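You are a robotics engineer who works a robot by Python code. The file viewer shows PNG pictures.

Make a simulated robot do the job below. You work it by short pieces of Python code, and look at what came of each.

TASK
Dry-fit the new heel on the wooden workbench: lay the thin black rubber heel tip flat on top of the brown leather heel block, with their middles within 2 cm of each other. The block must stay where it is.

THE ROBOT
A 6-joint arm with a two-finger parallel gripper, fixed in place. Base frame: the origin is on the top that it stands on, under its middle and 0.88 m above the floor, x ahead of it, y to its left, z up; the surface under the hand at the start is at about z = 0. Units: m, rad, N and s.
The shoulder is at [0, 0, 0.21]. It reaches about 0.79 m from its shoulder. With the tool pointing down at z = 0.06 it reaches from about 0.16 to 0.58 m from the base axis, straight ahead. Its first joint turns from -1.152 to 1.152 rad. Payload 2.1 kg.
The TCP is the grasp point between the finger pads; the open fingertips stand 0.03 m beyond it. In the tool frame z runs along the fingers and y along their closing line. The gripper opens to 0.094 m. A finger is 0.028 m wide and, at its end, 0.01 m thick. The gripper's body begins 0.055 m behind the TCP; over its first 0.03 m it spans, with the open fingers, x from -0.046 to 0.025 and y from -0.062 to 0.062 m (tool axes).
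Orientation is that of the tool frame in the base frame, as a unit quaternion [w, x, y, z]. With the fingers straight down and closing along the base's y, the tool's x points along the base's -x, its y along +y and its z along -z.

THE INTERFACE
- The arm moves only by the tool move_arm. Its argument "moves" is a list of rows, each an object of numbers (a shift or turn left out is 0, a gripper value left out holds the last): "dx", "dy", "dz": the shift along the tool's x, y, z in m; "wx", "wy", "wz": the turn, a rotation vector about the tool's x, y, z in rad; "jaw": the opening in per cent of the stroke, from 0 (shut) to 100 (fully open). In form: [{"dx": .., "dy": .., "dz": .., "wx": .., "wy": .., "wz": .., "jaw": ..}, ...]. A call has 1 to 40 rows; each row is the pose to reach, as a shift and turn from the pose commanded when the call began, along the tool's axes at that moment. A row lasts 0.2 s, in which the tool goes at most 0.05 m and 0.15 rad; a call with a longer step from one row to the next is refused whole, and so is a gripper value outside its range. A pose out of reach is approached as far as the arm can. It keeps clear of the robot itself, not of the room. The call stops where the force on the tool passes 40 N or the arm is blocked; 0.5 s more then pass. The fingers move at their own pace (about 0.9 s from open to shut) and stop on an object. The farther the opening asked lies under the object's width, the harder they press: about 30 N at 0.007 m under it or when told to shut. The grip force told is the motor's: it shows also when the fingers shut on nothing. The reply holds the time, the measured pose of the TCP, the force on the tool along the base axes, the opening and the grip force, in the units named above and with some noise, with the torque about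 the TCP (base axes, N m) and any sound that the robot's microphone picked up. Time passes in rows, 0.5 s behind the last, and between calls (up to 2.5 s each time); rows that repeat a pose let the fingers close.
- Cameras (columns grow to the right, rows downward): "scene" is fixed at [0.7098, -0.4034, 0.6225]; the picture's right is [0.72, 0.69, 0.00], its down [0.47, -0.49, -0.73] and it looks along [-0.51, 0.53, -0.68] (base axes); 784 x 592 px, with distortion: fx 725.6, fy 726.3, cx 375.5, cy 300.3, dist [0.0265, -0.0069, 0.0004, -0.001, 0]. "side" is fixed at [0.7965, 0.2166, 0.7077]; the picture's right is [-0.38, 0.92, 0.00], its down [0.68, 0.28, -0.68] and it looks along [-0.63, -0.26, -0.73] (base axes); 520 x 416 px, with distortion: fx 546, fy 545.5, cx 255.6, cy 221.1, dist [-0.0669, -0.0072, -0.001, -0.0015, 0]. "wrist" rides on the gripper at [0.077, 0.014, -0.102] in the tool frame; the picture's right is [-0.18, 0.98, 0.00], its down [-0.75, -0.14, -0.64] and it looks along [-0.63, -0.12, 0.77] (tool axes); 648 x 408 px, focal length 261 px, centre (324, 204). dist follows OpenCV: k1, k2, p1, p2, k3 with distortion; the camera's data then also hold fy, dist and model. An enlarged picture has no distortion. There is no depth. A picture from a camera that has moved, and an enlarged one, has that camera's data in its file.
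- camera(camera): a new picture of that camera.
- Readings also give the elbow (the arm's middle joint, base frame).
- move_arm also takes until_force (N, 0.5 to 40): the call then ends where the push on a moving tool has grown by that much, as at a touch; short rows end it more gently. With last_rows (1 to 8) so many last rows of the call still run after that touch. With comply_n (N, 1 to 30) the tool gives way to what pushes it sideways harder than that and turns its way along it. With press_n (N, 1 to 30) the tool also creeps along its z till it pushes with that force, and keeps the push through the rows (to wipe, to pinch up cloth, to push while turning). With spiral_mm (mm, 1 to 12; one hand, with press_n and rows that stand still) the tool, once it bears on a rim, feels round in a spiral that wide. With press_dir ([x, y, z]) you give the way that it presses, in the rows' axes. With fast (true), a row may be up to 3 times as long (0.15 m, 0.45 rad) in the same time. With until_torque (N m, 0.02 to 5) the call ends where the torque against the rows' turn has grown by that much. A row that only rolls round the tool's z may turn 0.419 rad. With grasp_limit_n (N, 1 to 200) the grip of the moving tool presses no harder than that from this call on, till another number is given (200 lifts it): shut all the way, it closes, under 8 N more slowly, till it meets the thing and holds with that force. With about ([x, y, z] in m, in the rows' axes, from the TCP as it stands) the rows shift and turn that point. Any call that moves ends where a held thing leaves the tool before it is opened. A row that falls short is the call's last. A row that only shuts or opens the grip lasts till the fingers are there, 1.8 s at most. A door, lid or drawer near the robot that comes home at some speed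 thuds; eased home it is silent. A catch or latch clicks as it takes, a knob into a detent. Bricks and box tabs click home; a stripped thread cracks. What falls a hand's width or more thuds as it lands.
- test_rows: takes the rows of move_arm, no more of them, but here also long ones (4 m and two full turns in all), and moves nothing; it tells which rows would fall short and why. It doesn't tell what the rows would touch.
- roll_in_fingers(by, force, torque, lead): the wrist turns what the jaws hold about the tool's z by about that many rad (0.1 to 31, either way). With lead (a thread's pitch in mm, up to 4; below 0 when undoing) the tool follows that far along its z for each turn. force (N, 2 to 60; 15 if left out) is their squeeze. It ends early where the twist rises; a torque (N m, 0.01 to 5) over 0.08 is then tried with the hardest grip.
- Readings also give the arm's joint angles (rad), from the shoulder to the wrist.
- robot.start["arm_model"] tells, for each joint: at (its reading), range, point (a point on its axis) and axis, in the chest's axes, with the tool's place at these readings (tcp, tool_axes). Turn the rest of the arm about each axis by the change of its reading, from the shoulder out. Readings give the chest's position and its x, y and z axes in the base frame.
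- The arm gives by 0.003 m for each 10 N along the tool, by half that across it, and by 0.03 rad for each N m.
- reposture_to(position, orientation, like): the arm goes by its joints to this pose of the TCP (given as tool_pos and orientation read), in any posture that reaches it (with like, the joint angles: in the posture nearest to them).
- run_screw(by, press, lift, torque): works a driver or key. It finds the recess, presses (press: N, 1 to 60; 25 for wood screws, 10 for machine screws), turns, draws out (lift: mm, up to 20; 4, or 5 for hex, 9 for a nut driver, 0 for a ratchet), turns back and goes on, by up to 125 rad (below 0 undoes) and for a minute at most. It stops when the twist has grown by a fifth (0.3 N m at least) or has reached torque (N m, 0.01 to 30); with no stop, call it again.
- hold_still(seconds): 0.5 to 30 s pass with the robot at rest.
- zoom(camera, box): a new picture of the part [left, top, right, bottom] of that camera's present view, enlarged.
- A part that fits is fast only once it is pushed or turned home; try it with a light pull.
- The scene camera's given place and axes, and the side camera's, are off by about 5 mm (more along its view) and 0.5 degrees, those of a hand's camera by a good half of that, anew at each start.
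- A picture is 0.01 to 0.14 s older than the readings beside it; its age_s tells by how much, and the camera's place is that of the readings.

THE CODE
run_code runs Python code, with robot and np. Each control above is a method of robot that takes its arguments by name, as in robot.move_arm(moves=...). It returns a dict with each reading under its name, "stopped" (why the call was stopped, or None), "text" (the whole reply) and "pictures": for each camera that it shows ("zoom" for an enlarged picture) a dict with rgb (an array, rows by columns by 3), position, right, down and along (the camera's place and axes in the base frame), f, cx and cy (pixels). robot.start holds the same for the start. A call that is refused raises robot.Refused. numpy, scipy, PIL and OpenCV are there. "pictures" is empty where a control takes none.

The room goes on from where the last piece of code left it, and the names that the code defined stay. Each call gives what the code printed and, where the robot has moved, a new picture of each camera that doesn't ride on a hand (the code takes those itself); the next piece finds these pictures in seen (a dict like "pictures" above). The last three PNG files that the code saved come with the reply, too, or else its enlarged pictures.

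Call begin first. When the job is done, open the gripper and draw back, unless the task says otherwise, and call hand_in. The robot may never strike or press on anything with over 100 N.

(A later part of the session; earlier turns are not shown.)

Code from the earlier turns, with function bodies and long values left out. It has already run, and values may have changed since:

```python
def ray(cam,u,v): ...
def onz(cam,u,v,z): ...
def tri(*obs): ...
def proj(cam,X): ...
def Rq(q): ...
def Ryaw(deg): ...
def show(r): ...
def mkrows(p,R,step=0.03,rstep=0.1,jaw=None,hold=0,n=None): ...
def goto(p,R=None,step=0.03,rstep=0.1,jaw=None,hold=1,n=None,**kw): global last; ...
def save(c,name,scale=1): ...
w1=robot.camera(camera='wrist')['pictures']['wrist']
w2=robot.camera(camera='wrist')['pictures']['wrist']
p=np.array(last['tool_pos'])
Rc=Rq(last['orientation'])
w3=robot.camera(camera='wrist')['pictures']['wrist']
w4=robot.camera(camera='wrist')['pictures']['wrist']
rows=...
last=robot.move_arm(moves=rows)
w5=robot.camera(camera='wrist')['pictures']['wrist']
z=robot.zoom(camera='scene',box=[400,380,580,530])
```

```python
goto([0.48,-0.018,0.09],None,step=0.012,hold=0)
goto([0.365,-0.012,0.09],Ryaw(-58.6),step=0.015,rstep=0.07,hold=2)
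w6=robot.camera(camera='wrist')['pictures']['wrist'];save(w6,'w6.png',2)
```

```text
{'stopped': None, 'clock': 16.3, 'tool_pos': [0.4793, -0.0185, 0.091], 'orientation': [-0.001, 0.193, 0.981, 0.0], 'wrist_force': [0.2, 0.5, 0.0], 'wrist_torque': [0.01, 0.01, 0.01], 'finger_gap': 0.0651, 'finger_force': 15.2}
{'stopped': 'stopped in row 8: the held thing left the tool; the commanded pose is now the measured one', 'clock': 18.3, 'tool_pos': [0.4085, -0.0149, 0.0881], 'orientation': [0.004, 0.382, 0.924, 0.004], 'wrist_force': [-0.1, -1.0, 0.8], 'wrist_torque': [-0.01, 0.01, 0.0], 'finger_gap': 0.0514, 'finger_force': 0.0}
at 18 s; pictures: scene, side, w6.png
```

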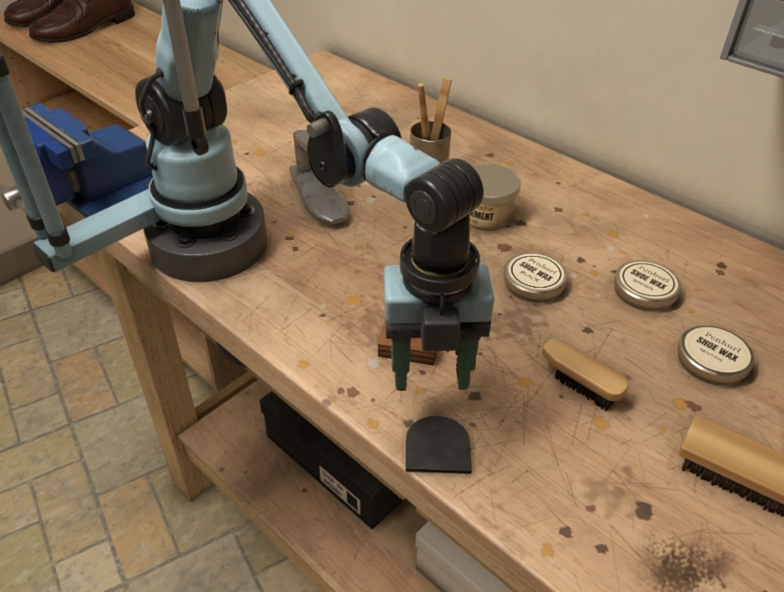

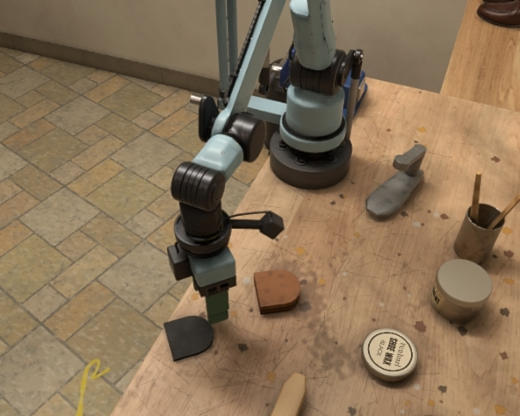

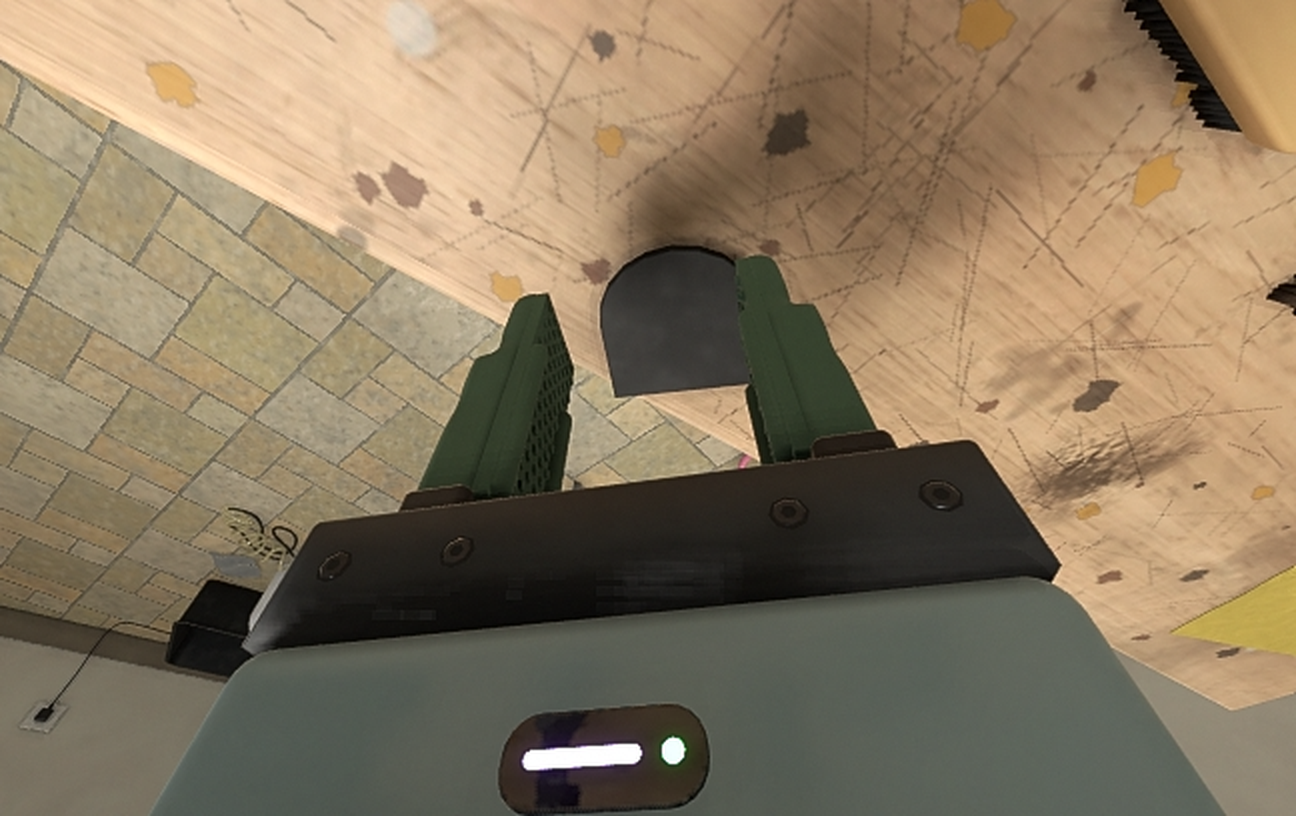

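```python
print(last['text'])
za=robot.zoom(camera='scene',box=[375,385,505,485])['pictures']['zoom'];save(za,'a.png')
zb=robot.zoom(camera='side',box=[145,285,245,365])['pictures']['zoom'];save(zb,'b.png')
zc=robot.zoom(camera='wrist',box=[240,110,420,230])['pictures']['zoom'];save(zc,'c.png',2)
```

```text
clock: 18.3
tool_pos: [0.4085, -0.0149, 0.0881]
orientation: [0.004, 0.382, 0.924, 0.004]
wrist_force: [-0.1, -1.0, 0.8]
wrist_torque: [-0.01, 0.01, 0.0]
finger_gap: 0.0514
finger_force: 0.0
joint angles: [0.038, 0.449, 0.0, 2.217, 0.005, 1.564, 0.745]
elbow: [0.1081, -0.003, 0.434]
joints allow a turn about the tool's z of: [2.269, -3.665]
chest position: [0.0002, 0.0002, 0.2102]
chest axes: [[1.0, 0.0, 0.0], [0.0, 1.0, 0.0], [0.0, 0.0, 1.0]]
stopped in row 8: the held thing left the tool; the commanded pose is now the measured one
at 18 s; pictures: a.png, b.png, c.png
```

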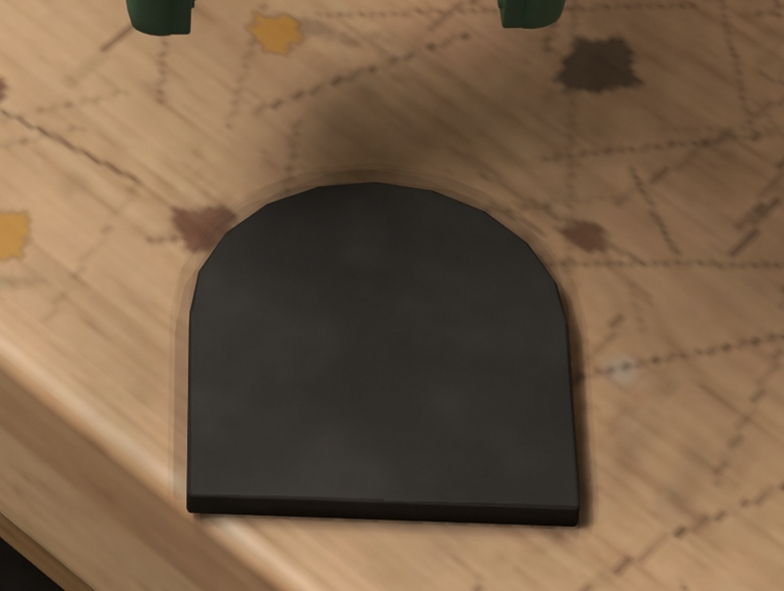

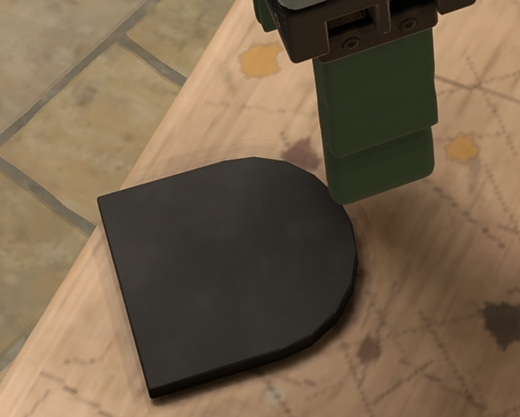

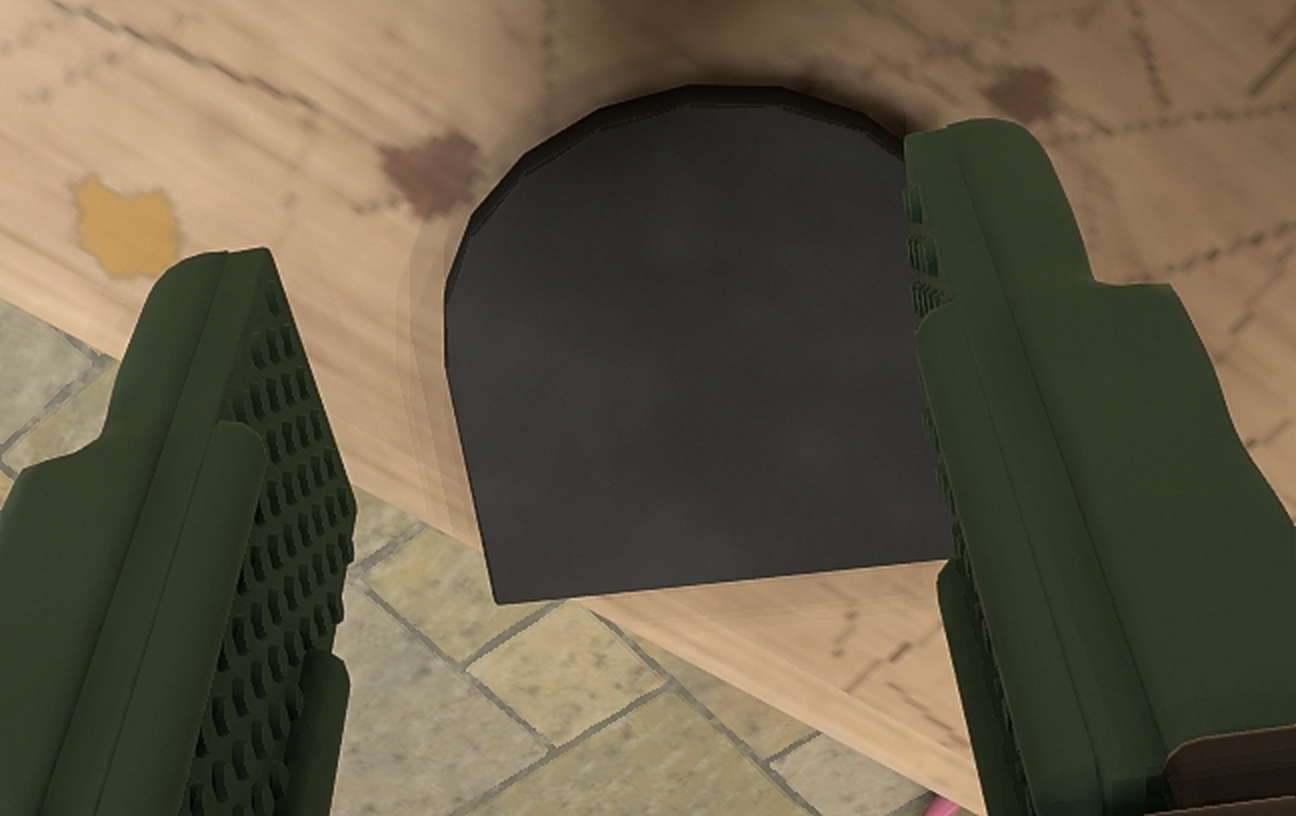

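```python
A,ea=tri((za,188,495),(zb,97,197));B,eb=tri((za,579,507),(zb,149,387));print(A,ea,B,eb)
print('wrist A',onz(zc,496/2,604/2,0.005))
pts=[(188,495),(190,313),(199,272),(226,234),(267,204),(318,187),(375,182),(433,190),(486,212),(528,244),(556,283),(567,324),(579,507)]
P=np.array([onz(za,u,v,0.005) for u,v in pts])
e=(P[-1]-P[0]);W=np.linalg.norm(e);e/=W;nrm=np.array([-e[1],e[0],0]);mid=(P[0]+P[-1])/2
print(W,np.degrees(np.arctan2(e[1],e[0])),mid)
print(np.c_[(P-mid)@e,(P-mid)@nrm]*1000)
print('thick',[(h,onz(za,578,507,h)[:2]-onz(za,577,526,0)[:2]) for h in (0.004,0.005,0.006)])
# creep between w4 and w5
g4=np.asarray(w4['rgb']).astype(float).mean(2);g5=np.asarray(w5['rgb']).astype(float).mean(2)
for g in (g4,g5): print(np.round(g[190:202,345]),np.round(g[78:90,322]))
```

```text
[ 0.4406 -0.0815  0.006 ] [0.0013743489354015668, 0.001374348935401651] [ 0.4895 -0.0381  0.0069] [0.0017458983966824359, 0.0017458983966825324]
wrist A [ 0.4373 -0.0802  0.005 ]
0.06578352068843346 41.84408195176014 [ 0.4661 -0.0594  0.005 ]
[[-32.8918  -0.    ]
 [-32.7565  37.5222]
 [-31.2157  46.4246]
 [-26.4442  54.9334]
 [-19.0983  61.8754]
 [ -9.9043  66.029 ]
 [  0.3678  67.5295]
 [ 10.7365  66.0987]
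 [ 20.0326  61.5011]
 [ 27.1704  54.6646]
 [ 31.6574  46.3088]
 [ 33.0774  37.5539]
 [ 32.8918  -0.    ]]
thick [(0.004, array([-0.0008,  0.0007])), (0.005, array([-0.0005,  0.0001])), (0.006, array([-0.0001, -0.0005]))]
[14. 15. 14. 13.  9. 46. 79. 77. 72. 70. 72. 82.] [115. 114. 113. 113. 123.  72.  13.  18.  30.  45.  56.  53.]
[ 17.  15.  16.  16.  12.  63. 108. 101. 100. 109. 110. 113.] [92. 85. 86. 83. 90. 52. 26. 32. 36. 46. 56. 53.]
at 18 s; pictures: none, as the robot has not moved
```

```python
goto([0.4471,-0.0425,0.075],Ryaw(-48.2),step=0.012,jaw=100,hold=2)
goto([0.4471,-0.0425,0.045],Ryaw(-48.2),step=0.01,hold=2)
w7=robot.camera(camera='wrist')['pictures']['wrist'];save(w7,'w7.png',2)
zc=robot.zoom(camera='wrist',box=[230,60,440,220])['pictures']['zoom'];save(zc,'c.png',2)
```

```text
{'stopped': None, 'clock': 19.8, 'tool_pos': [0.4483, -0.0423, 0.0751], 'orientation': [-0.001, 0.408, 0.913, 0.0], 'wrist_force': [0.3, -0.1, 0.3], 'wrist_torque': [0.02, -0.01, 0.01], 'finger_gap': 0.0941, 'finger_force': 0.1}
{'stopped': None, 'clock': 21.1, 'tool_pos': [0.445, -0.0412, 0.0451], 'orientation': [-0.001, 0.407, 0.913, -0.001], 'wrist_force': [-0.2, 0.2, -0.2], 'wrist_torque': [0.0, -0.02, -0.01], 'finger_gap': 0.0941, 'finger_force': 0.1}
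at 21 s; pictures: scene, side, w7.png, c.png
```

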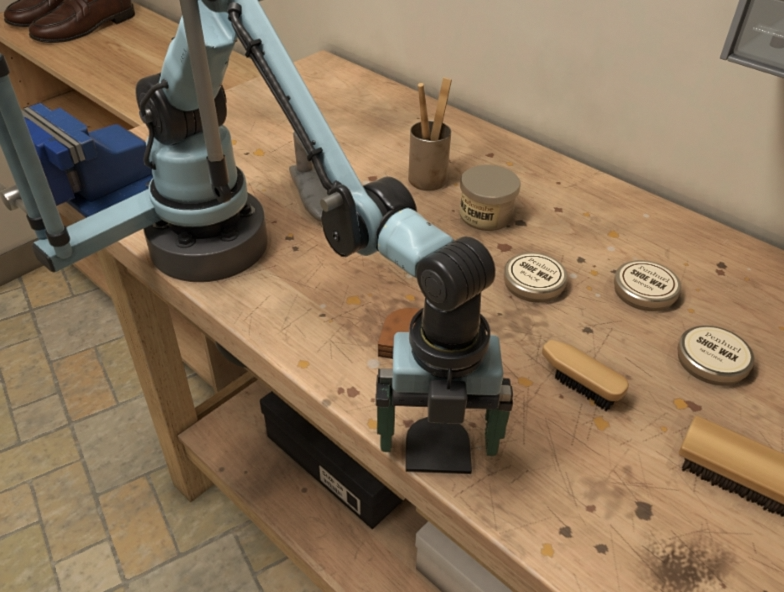

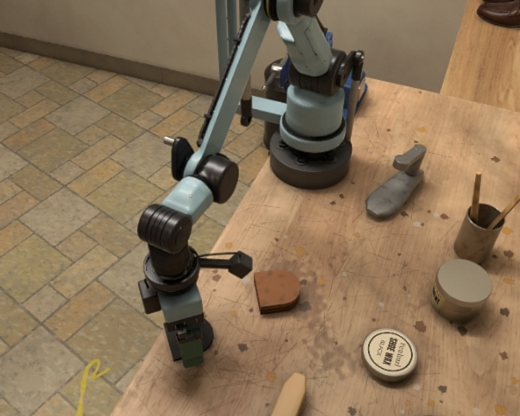

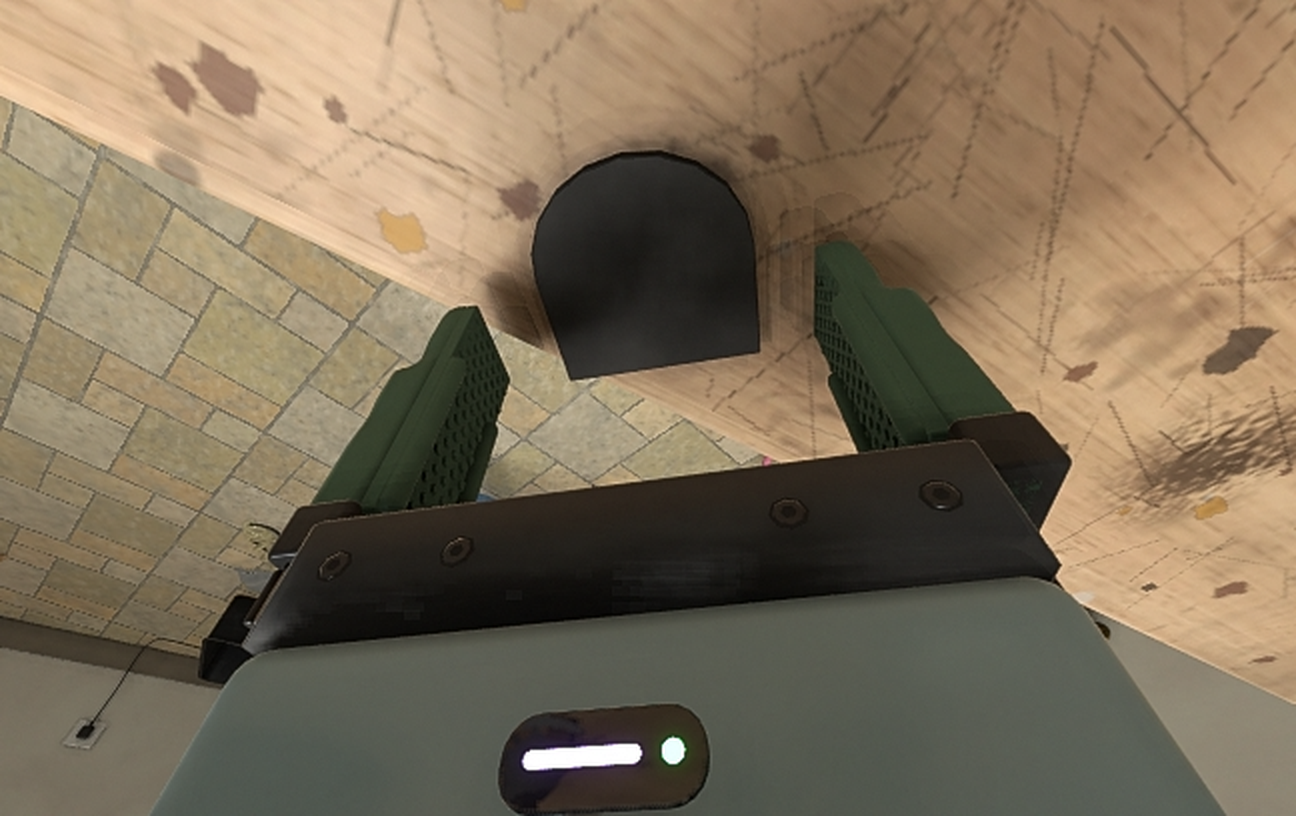

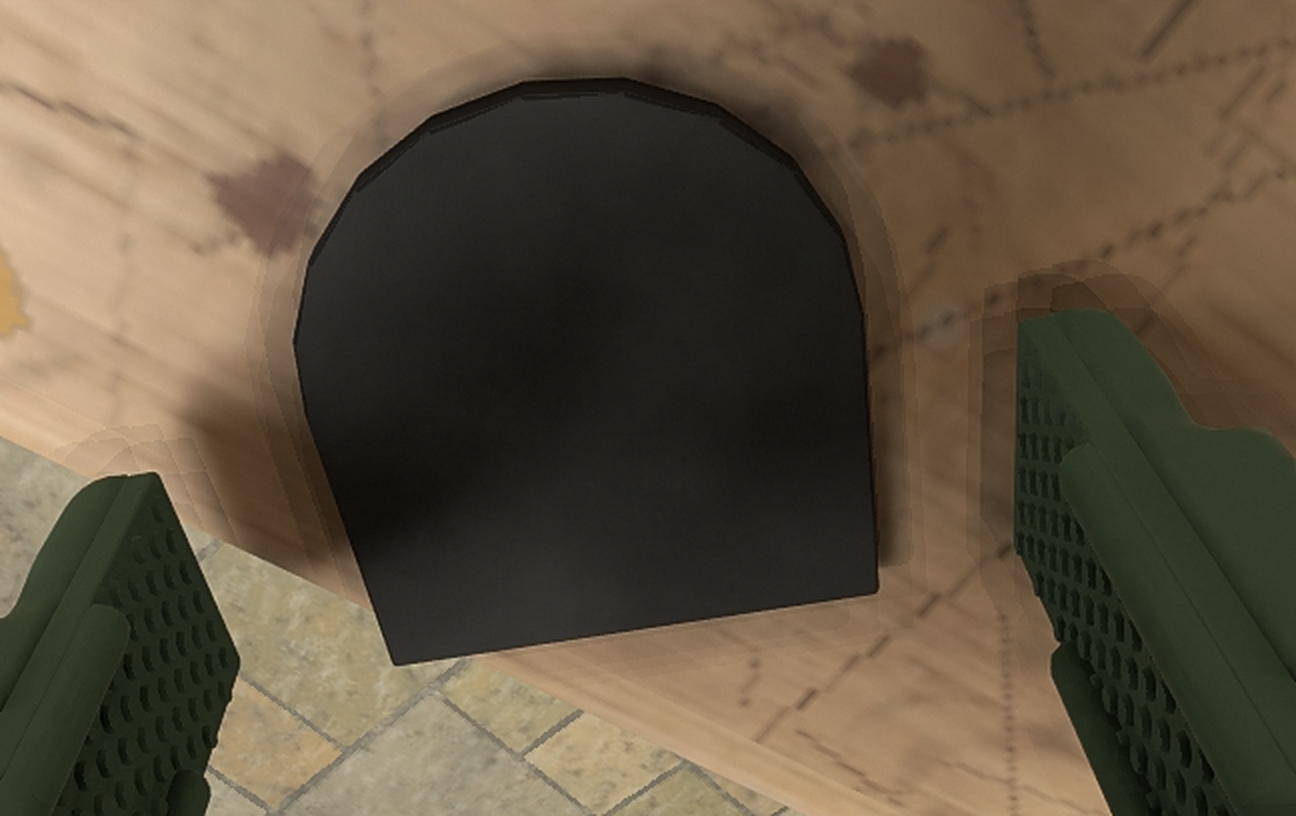

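```python
p=np.array(last['tool_pos']);Rc=Rq(last['orientation'])
T=np.array([Rc.inv().apply(onz(zc,u/2,v/2,0.005)-p) for u,v in [(395,665),(878,592),(305,412),(864,318)]]);print(T)
# where the held tip's corners lay in the first grip
print([Rq([0.0,0.193,0.981,0.0]).inv().apply(onz(w4,u/2-.25,v/2-.25,0.005)-np.array([0.5037,-0.0521,0.0298])) for u,v in [(565,409),(766,379)]])
dy=float(T[:,1].mean()-0.0005);dx=float(np.clip(T[:2,0].mean()+0.022,-0.003,0.003));print(dx,dy)
rows=[dict(dx=dx,dy=dy,dz=0.004,jaw=85),dict(dx=dx,dy=dy,dz=0.008)]+[dict(dx=dx,dy=dy,dz=0.008+0.001*i) for i in range(1,12)]
last=robot.move_arm(moves=rows,until_force=3);show(last)
w8=robot.camera(camera='wrist')['pictures']['wrist'];save(w8,'w8.png',2)
```

```text
[[-0.0236 -0.0318  0.0402]
 [-0.0239  0.0322  0.04  ]
 [ 0.0137 -0.0318  0.0402]
 [ 0.0129  0.0326  0.04  ]]
[array([-0.0222, -0.0317,  0.0248]), array([-0.0219,  0.0316,  0.0248])]
-0.0017620307884693848 -0.00017425544114114044
{'stopped': "stopped in row 12: the force on the tool changed by as much as was asked; the commanded pose now lies on the row's line, as far along as the tool got", 'clock': 24.0, 'tool_pos': [0.4465, -0.0438, 0.03], 'orientation': [0.0, 0.407, 0.913, 0.0], 'wrist_force': [0.4, 0.1, -0.7], 'wrist_torque': [0.04, 0.0, 0.0], 'finger_gap': 0.0799, 'finger_force': 0.0}
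at 24 s; pictures: scene, side, w8.png
```

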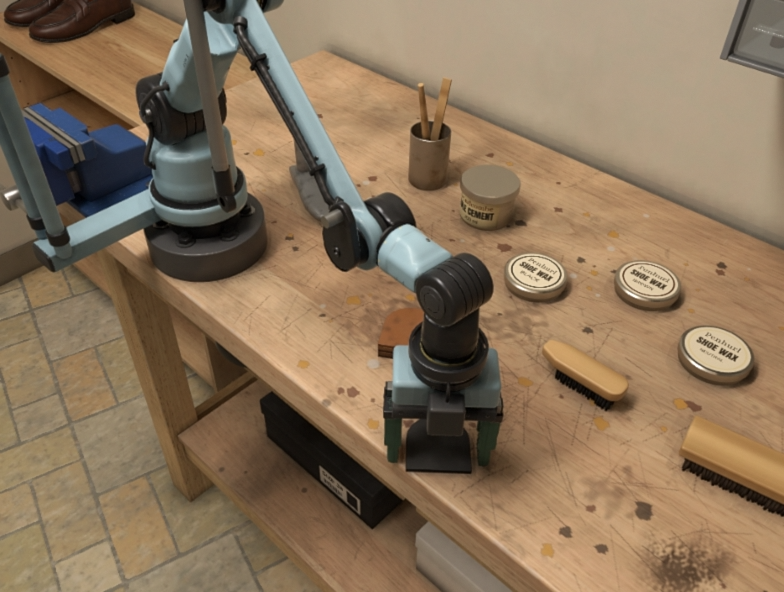

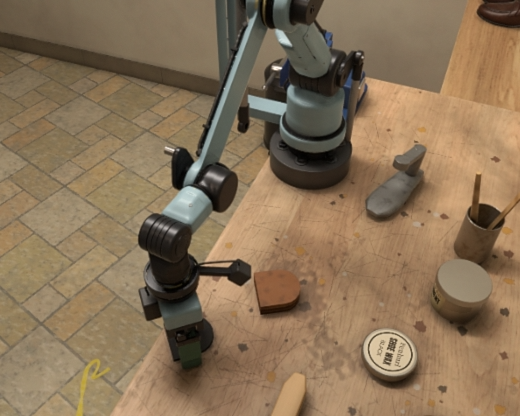

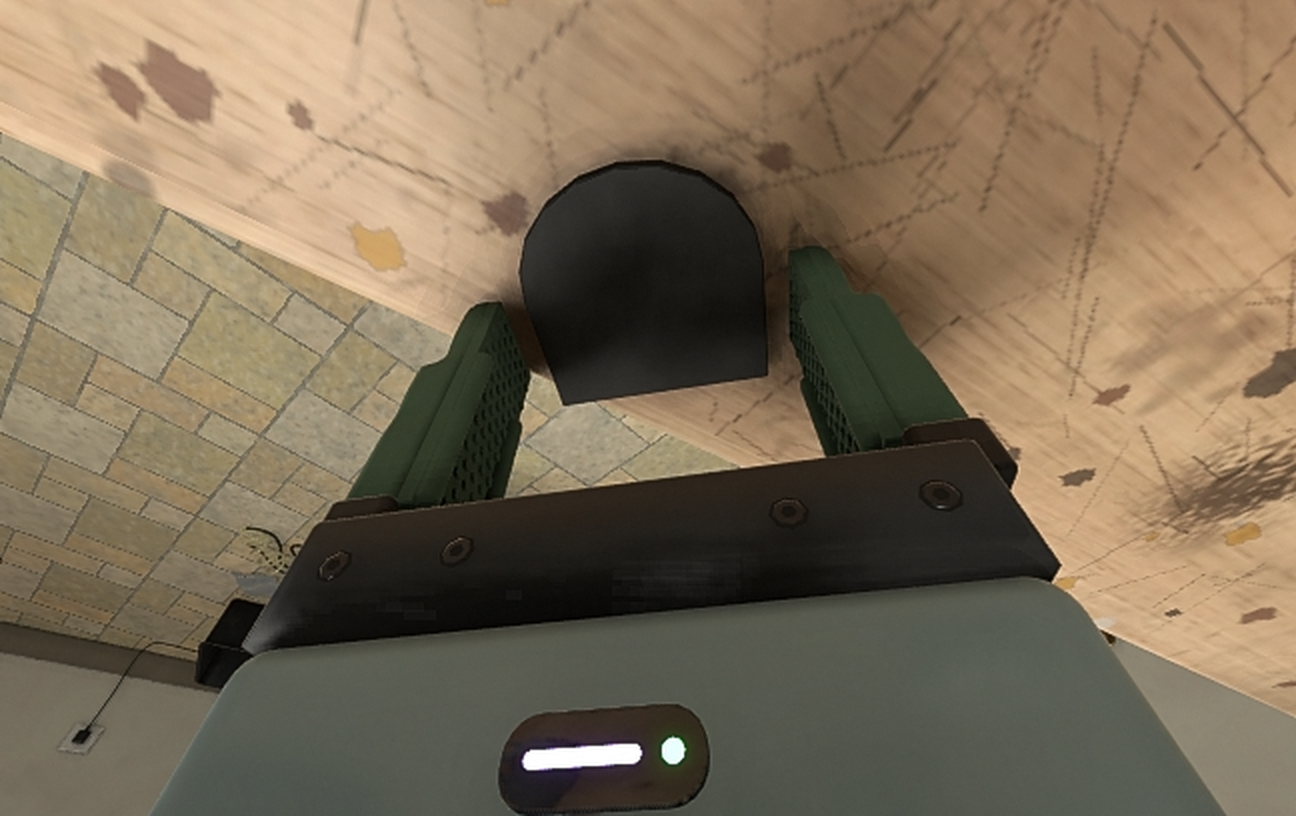

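```python
last=robot.move_arm(moves=[dict(dz=-0.0003,jaw=j) for j in (80,76,72,69,66,62,58,55,55,55,55)],grasp_limit_n=25);show(last)
w9=robot.camera(camera='wrist')['pictures']['wrist']
last=robot.move_arm(moves=[dict(dz=-0.002),dict(dz=-0.004),dict(dz=-0.005),dict(dz=-0.005)]);show(last)
if not last['stopped']:
    goto([0.425,-0.012,0.036],Ryaw(-58.6),step=0.004,rstep=0.02,hold=2)
w10=robot.camera(camera='wrist')['pictures']['wrist'];save(w10,'w10.png',2)
for w in (w9,w10):
    g=np.asarray(w['rgb']).astype(float).mean(2);print(np.round(g[188:202,345]),np.round(g[75:90,322]))
z=robot.zoom(camera='scene',box=[360,330,540,480]);save(z['pictures']['zoom'],'s.png')
```

```text
{'stopped': None, 'clock': 26.5, 'tool_pos': [0.4466, -0.0438, 0.03], 'orientation': [0.0, 0.407, 0.913, 0.0], 'wrist_force': [0.2, 0.4, 0.2], 'wrist_torque': [-0.01, -0.03, -0.03], 'finger_gap': 0.065, 'finger_force': 23.8}
{'stopped': None, 'clock': 27.5, 'tool_pos': [0.4475, -0.0446, 0.035], 'orientation': [0.0, 0.407, 0.913, 0.0], 'wrist_force': [-0.5, 0.2, 0.2], 'wrist_torque': [0.01, -0.02, 0.0], 'finger_gap': 0.065, 'finger_force': 23.2}
{'stopped': None, 'clock': 29.9, 'tool_pos': [0.424, -0.0105, 0.0353], 'orientation': [-0.003, 0.489, 0.872, 0.002], 'wrist_force': [0.5, -0.1, -0.3], 'wrist_torque': [0.0, -0.01, -0.07], 'finger_gap': 0.065, 'finger_force': 23.8}
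[ 35.  35.  36.  35.  32.  46. 120. 111. 111. 119. 117. 120. 124. 126.] [91. 87. 85. 86. 91. 28. 10. 16. 34. 45. 47. 44. 44. 43. 41.]
[ 45.  44.  47.  45.  39.  57. 150. 136. 130. 135. 134. 130. 136. 143.] [65. 65. 63. 67. 70. 24. 17. 21. 28. 35. 33. 33. 33. 32. 31.]
at 30 s; pictures: scene, side, w10.png, s.png
```

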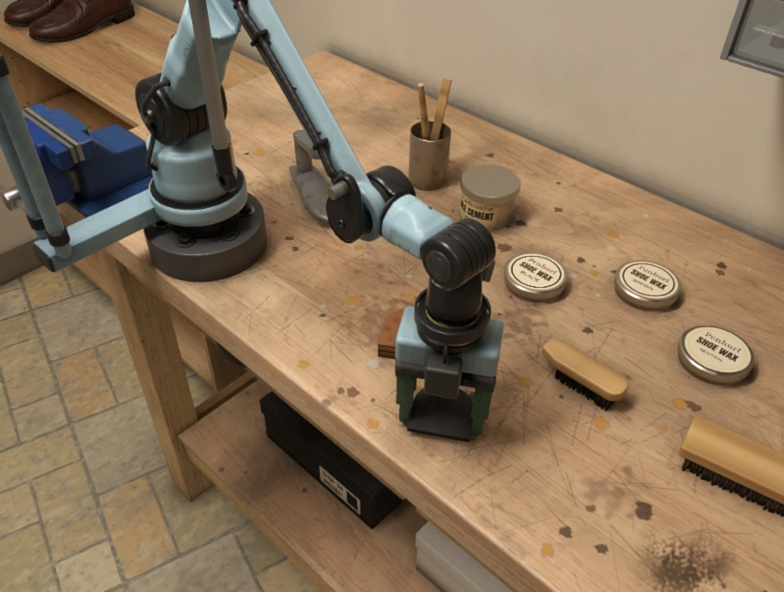

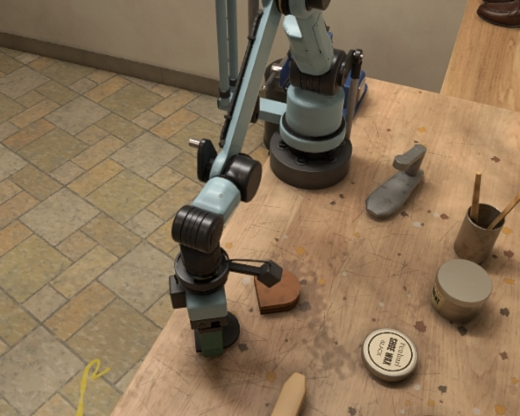

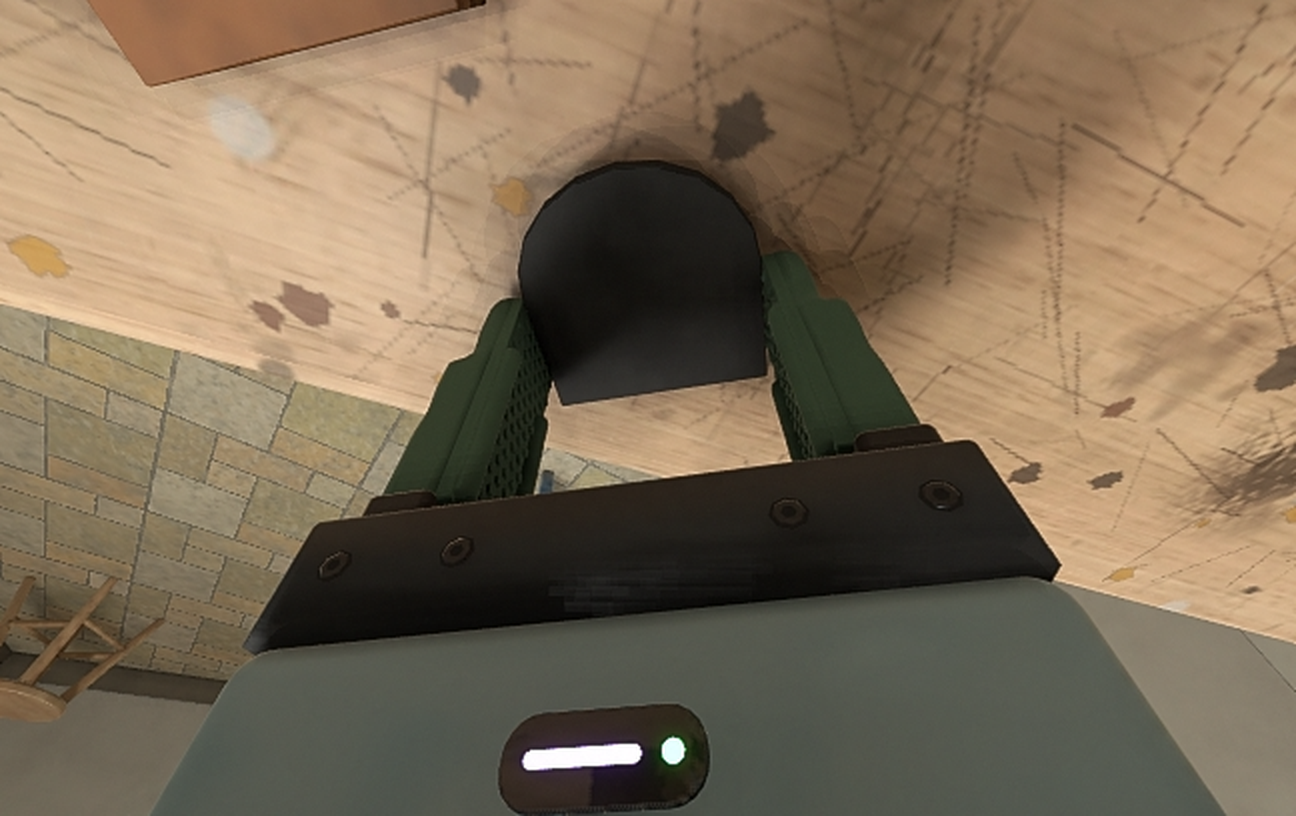

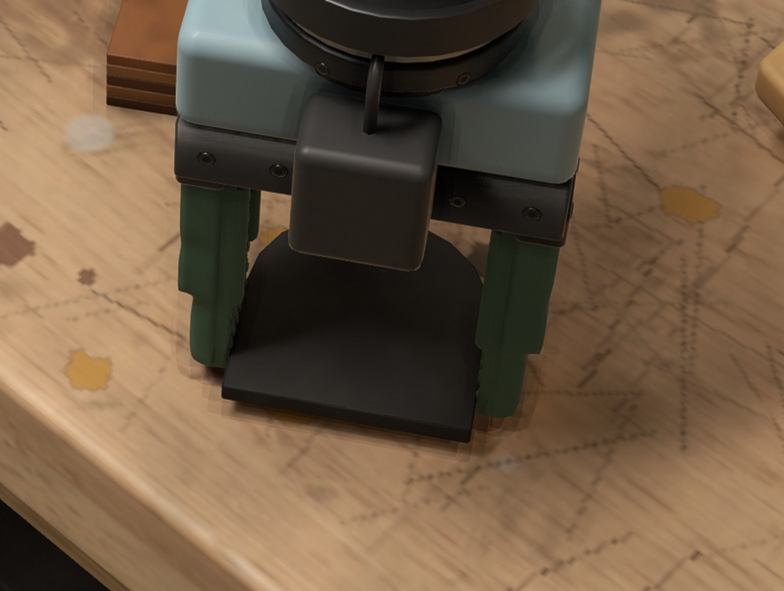

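```python
goto([0.373,-0.024,0.037],Ryaw(-58.6),step=0.005,hold=1)
if not last['stopped']:
    goto([0.372,-0.023,0.060],Ryaw(-58.6),step=0.004,hold=2)
w11=robot.camera(camera='wrist')['pictures']['wrist'];save(w11,'w11.png',2)
z=robot.zoom(camera='side',box=[190,240,320,350]);save(z['pictures']['zoom'],'s.png')
```

```text
{'stopped': None, 'clock': 32.4, 'tool_pos': [0.3744, -0.0249, 0.0384], 'orientation': [0.0, 0.491, 0.871, -0.001], 'wrist_force': [0.1, 0.5, -0.4], 'wrist_torque': [0.01, 0.02, 0.0], 'finger_gap': 0.065, 'finger_force': 23.9}
{'stopped': None, 'clock': 34.1, 'tool_pos': [0.3711, -0.0218, 0.0603], 'orientation': [-0.001, 0.491, 0.871, -0.002], 'wrist_force': [-0.3, 0.1, -1.4], 'wrist_torque': [-0.03, -0.04, -0.03], 'finger_gap': 0.065, 'finger_force': 23.8}
at 34 s; pictures: scene, side, w11.png, s.png
```

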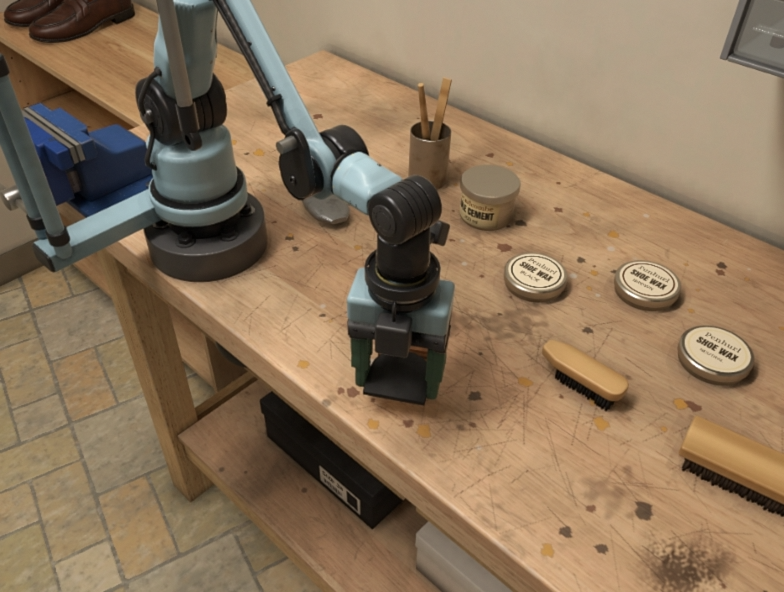

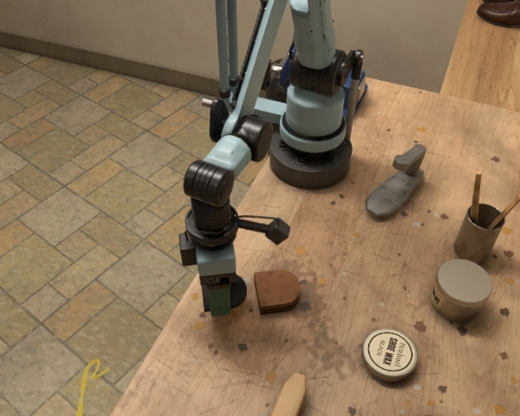

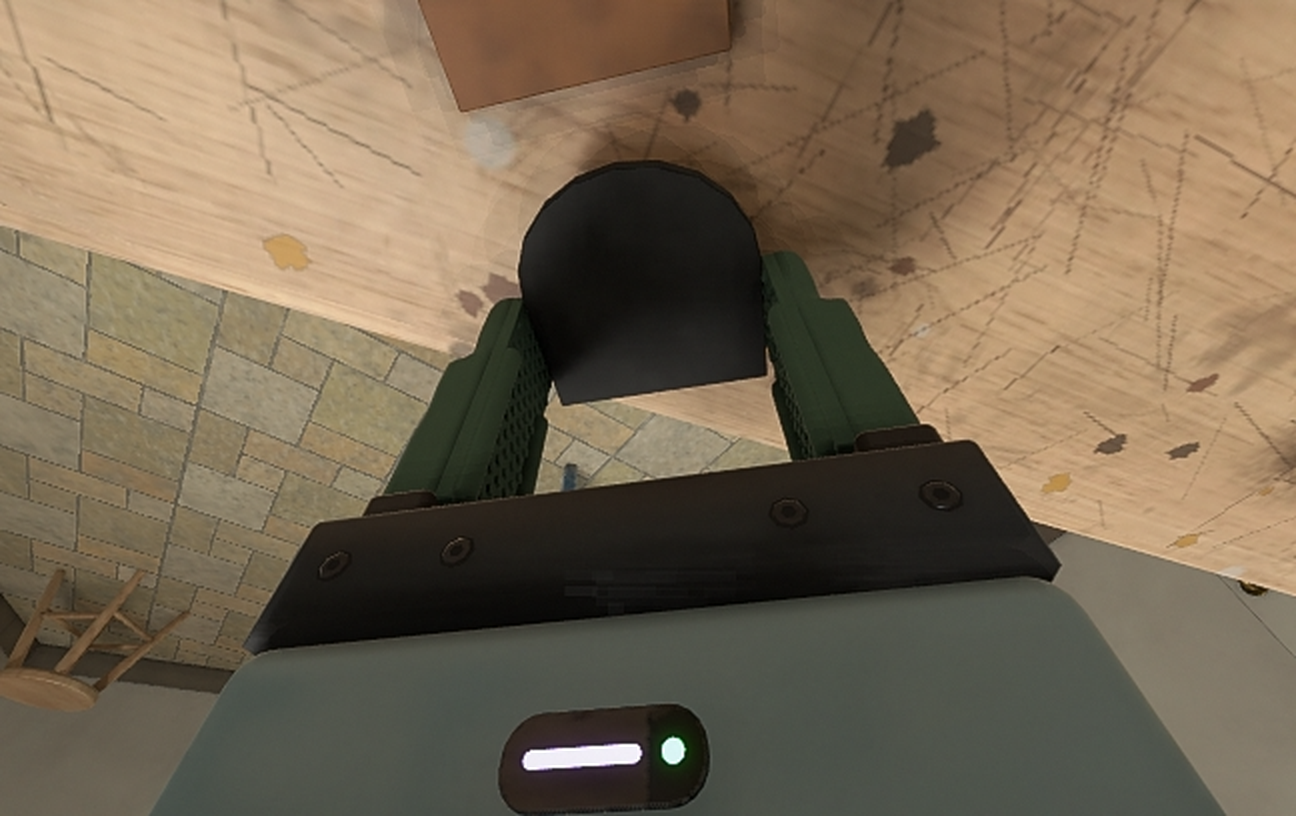

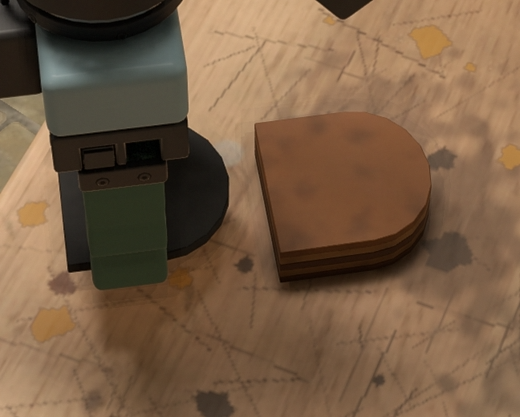

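```python
p=np.array(last['tool_pos']);Rc=Rq(last['orientation'])
bA=onz(w11,462/2-.25,112/2-.25,0.0215);bB=onz(w11,731/2-.25,49/2-.25,0.0215)
print(bA,bB,np.linalg.norm(bA-bB),np.degrees(np.arctan2(*(bB-bA)[[1,0]])))
print(tri((w10,148/2-.25,86/2-.25),(w11,462/2-.25,112/2-.25)))
tA=onz(w11,562/2-.25,405/2-.25,p[2]-0.0265);tB=onz(w11,766/2-.25,375/2-.25,p[2]-0.0265)
print(tA,tB,np.linalg.norm(tA-tB),np.degrees(np.arctan2(*(tB-tA)[[1,0]])))
sh=(bA+bB)/2-(tA+tB)/2;print(sh,p+sh)
tgt=np.array([p[0]+sh[0],p[1]+sh[1],0.060])
goto(tgt,Ryaw(-58.6),step=0.005,hold=2,until_force=5)
w12=robot.camera(camera='wrist')['pictures']['wrist'];save(w12,'w12.png',2)
z=robot.zoom(camera='side',box=[220,240,330,330]);save(z['pictures']['zoom'],'s.png')
z=robot.zoom(camera='scene',box=[350,285,470,385]);save(z['pictures']['zoom'],'s2.png')
```

```text
[0.311  0.0112 0.0215] [0.365  0.0446 0.0215] 0.06355466534564538 31.767953619134147
(array([0.3106, 0.0108, 0.0199]), [8.681428958355656e-05, 8.681428958356439e-05])
[ 0.3547 -0.0577  0.0338] [ 0.4093 -0.0244  0.0338] 0.0640052215758019 31.32146648490573
[-0.044   0.069  -0.0123] [0.3271 0.0472 0.048 ]
{'stopped': None, 'clock': 38.1, 'tool_pos': [0.3261, 0.0471, 0.0592], 'orientation': [0.002, 0.488, 0.873, 0.002], 'wrist_force': [-0.1, 0.4, -0.2], 'wrist_torque': [0.01, 0.02, -0.01], 'finger_gap': 0.065, 'finger_force': 24.0}
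at 38 s; pictures: scene, side, w12.png, s.png, s2.png
```

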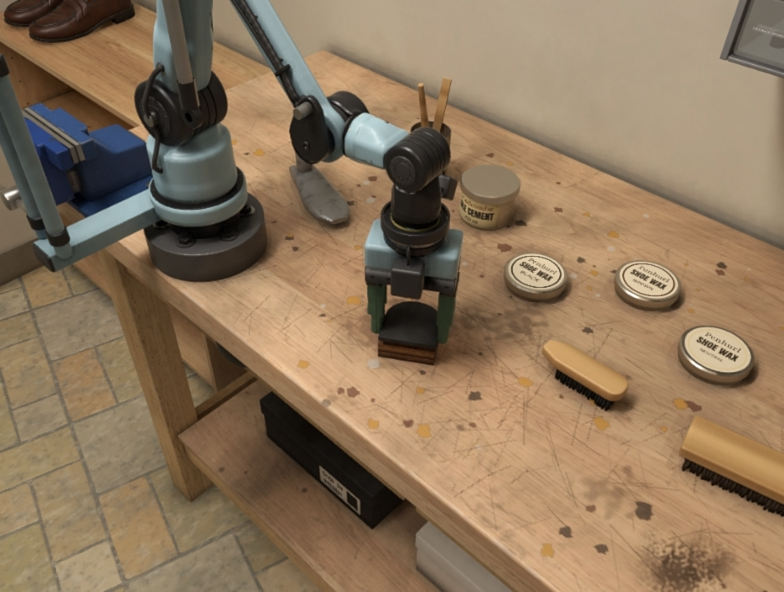

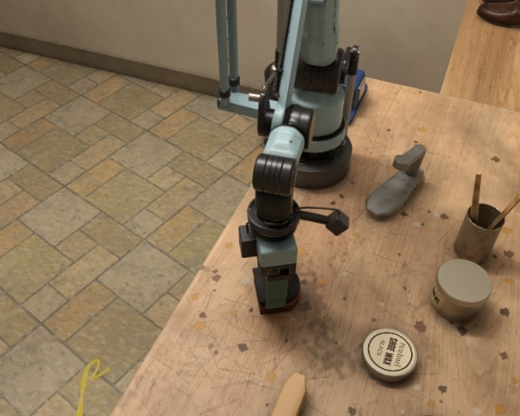

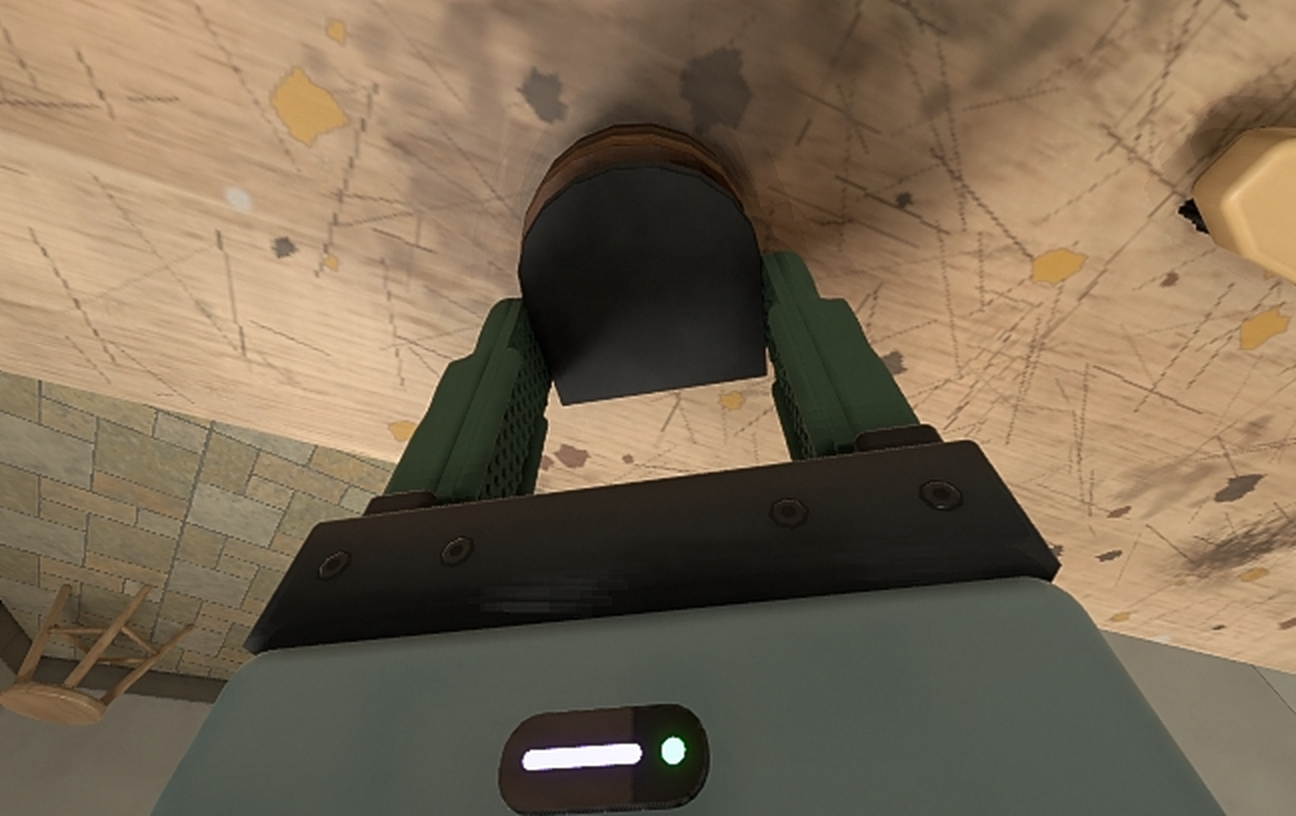

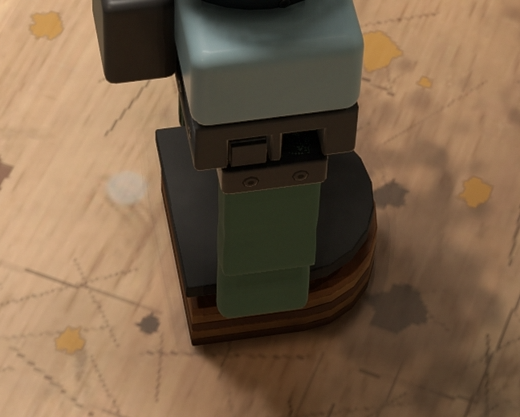

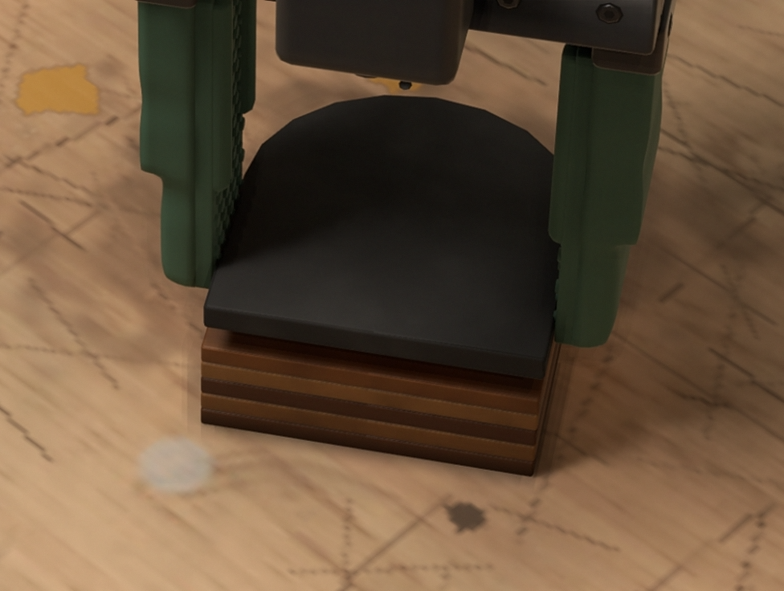

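```python
rows=[dict(dz=0.001*i,dy=-0.0003) for i in range(1,13)]
last=robot.move_arm(moves=rows,until_force=2.5);show(last)
z=robot.zoom(camera='side',box=[220,240,330,330]);save(z['pictures']['zoom'],'s.png')
z=robot.zoom(camera='scene',box=[350,285,470,385]);save(z['pictures']['zoom'],'s2.png')
```

```text
{'stopped': "stopped in row 9: the force on the tool changed by as much as was asked; the commanded pose now lies on the row's line, as far along as the tool got", 'clock': 40.5, 'tool_pos': [0.3265, 0.0458, 0.0517], 'orientation': [0.002, 0.488, 0.873, 0.002], 'wrist_force': [0.8, -0.5, -0.3], 'wrist_torque': [-0.01, 0.0, 0.0], 'finger_gap': 0.065, 'finger_force': 23.9}
at 40 s; pictures: scene, side, s.png, s2.png
```

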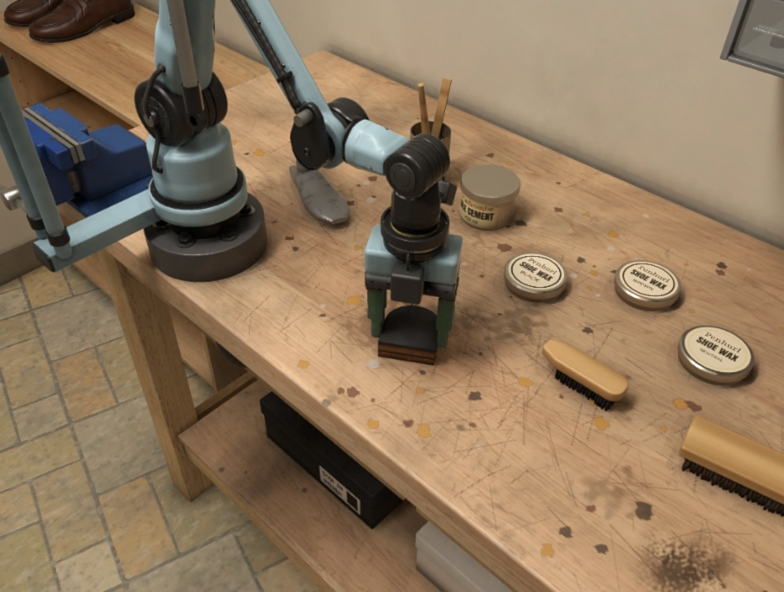

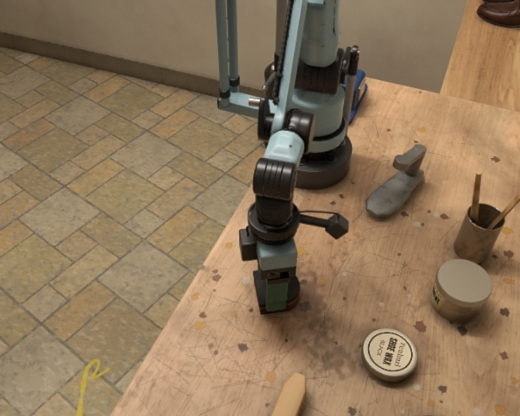

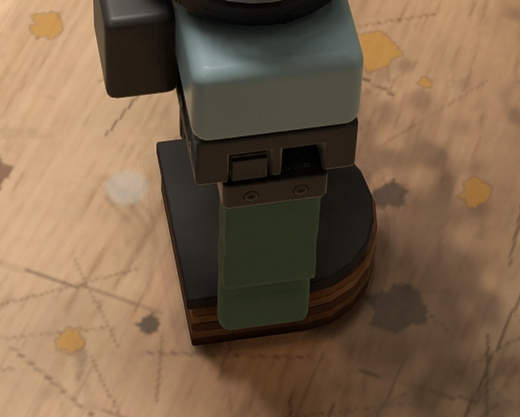

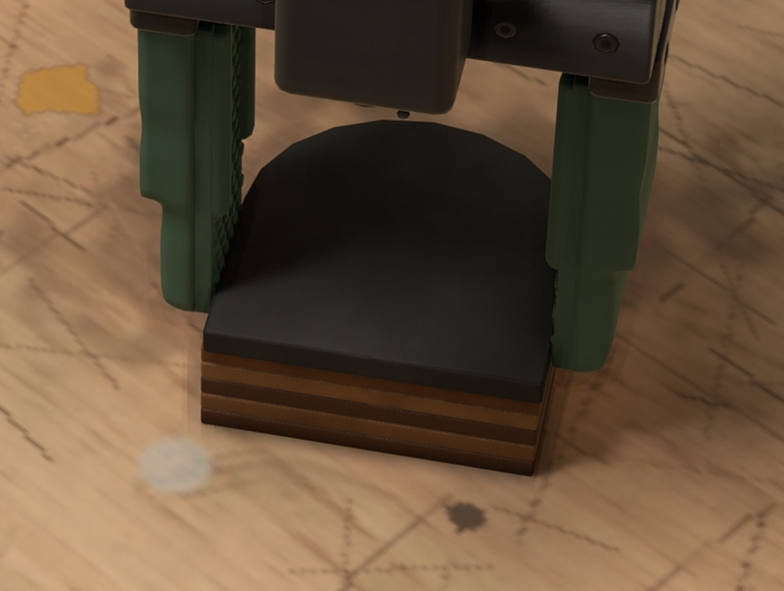

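```python
last=robot.move_arm(moves=[dict(jaw=j) for j in (66,72,78,86,94,100,100,100)]);show(last)
assert last['finger_gap']>0.085
last=robot.move_arm(moves=[dict(dz=-d) for d in (0.005,0.015,0.03,0.055,0.085,0.115,0.145,0.17,0.17)]);show(last)
last=robot.hold_still(seconds=2)
f1=robot.zoom(camera='side',box=[230,250,330,330])['pictures']['zoom'];save(f1,'s.png')
f2=robot.zoom(camera='scene',box=[350,285,470,385])['pictures']['zoom'];save(f2,'s2.png')
f3=robot.zoom(camera='wrist',box=[240,10,400,130])['pictures']['zoom'];save(f3,'s3.png')
```

```text
{'stopped': None, 'clock': 43.0, 'tool_pos': [0.3265, 0.0458, 0.0517], 'orientation': [0.002, 0.488, 0.873, 0.002], 'wrist_force': [0.4, -0.3, -0.3], 'wrist_torque': [0.0, -0.01, -0.03], 'finger_gap': 0.0939, 'finger_force': 0.0}
{'stopped': None, 'clock': 45.0, 'tool_pos': [0.3257, 0.0479, 0.2216], 'orientation': [0.002, 0.488, 0.873, 0.002], 'wrist_force': [0.8, 0.3, 0.5], 'wrist_torque': [-0.06, -0.02, -0.02], 'finger_gap': 0.0939, 'finger_force': 0.0}
at 47 s; pictures: scene, side, s.png, s2.png, s3.png
```

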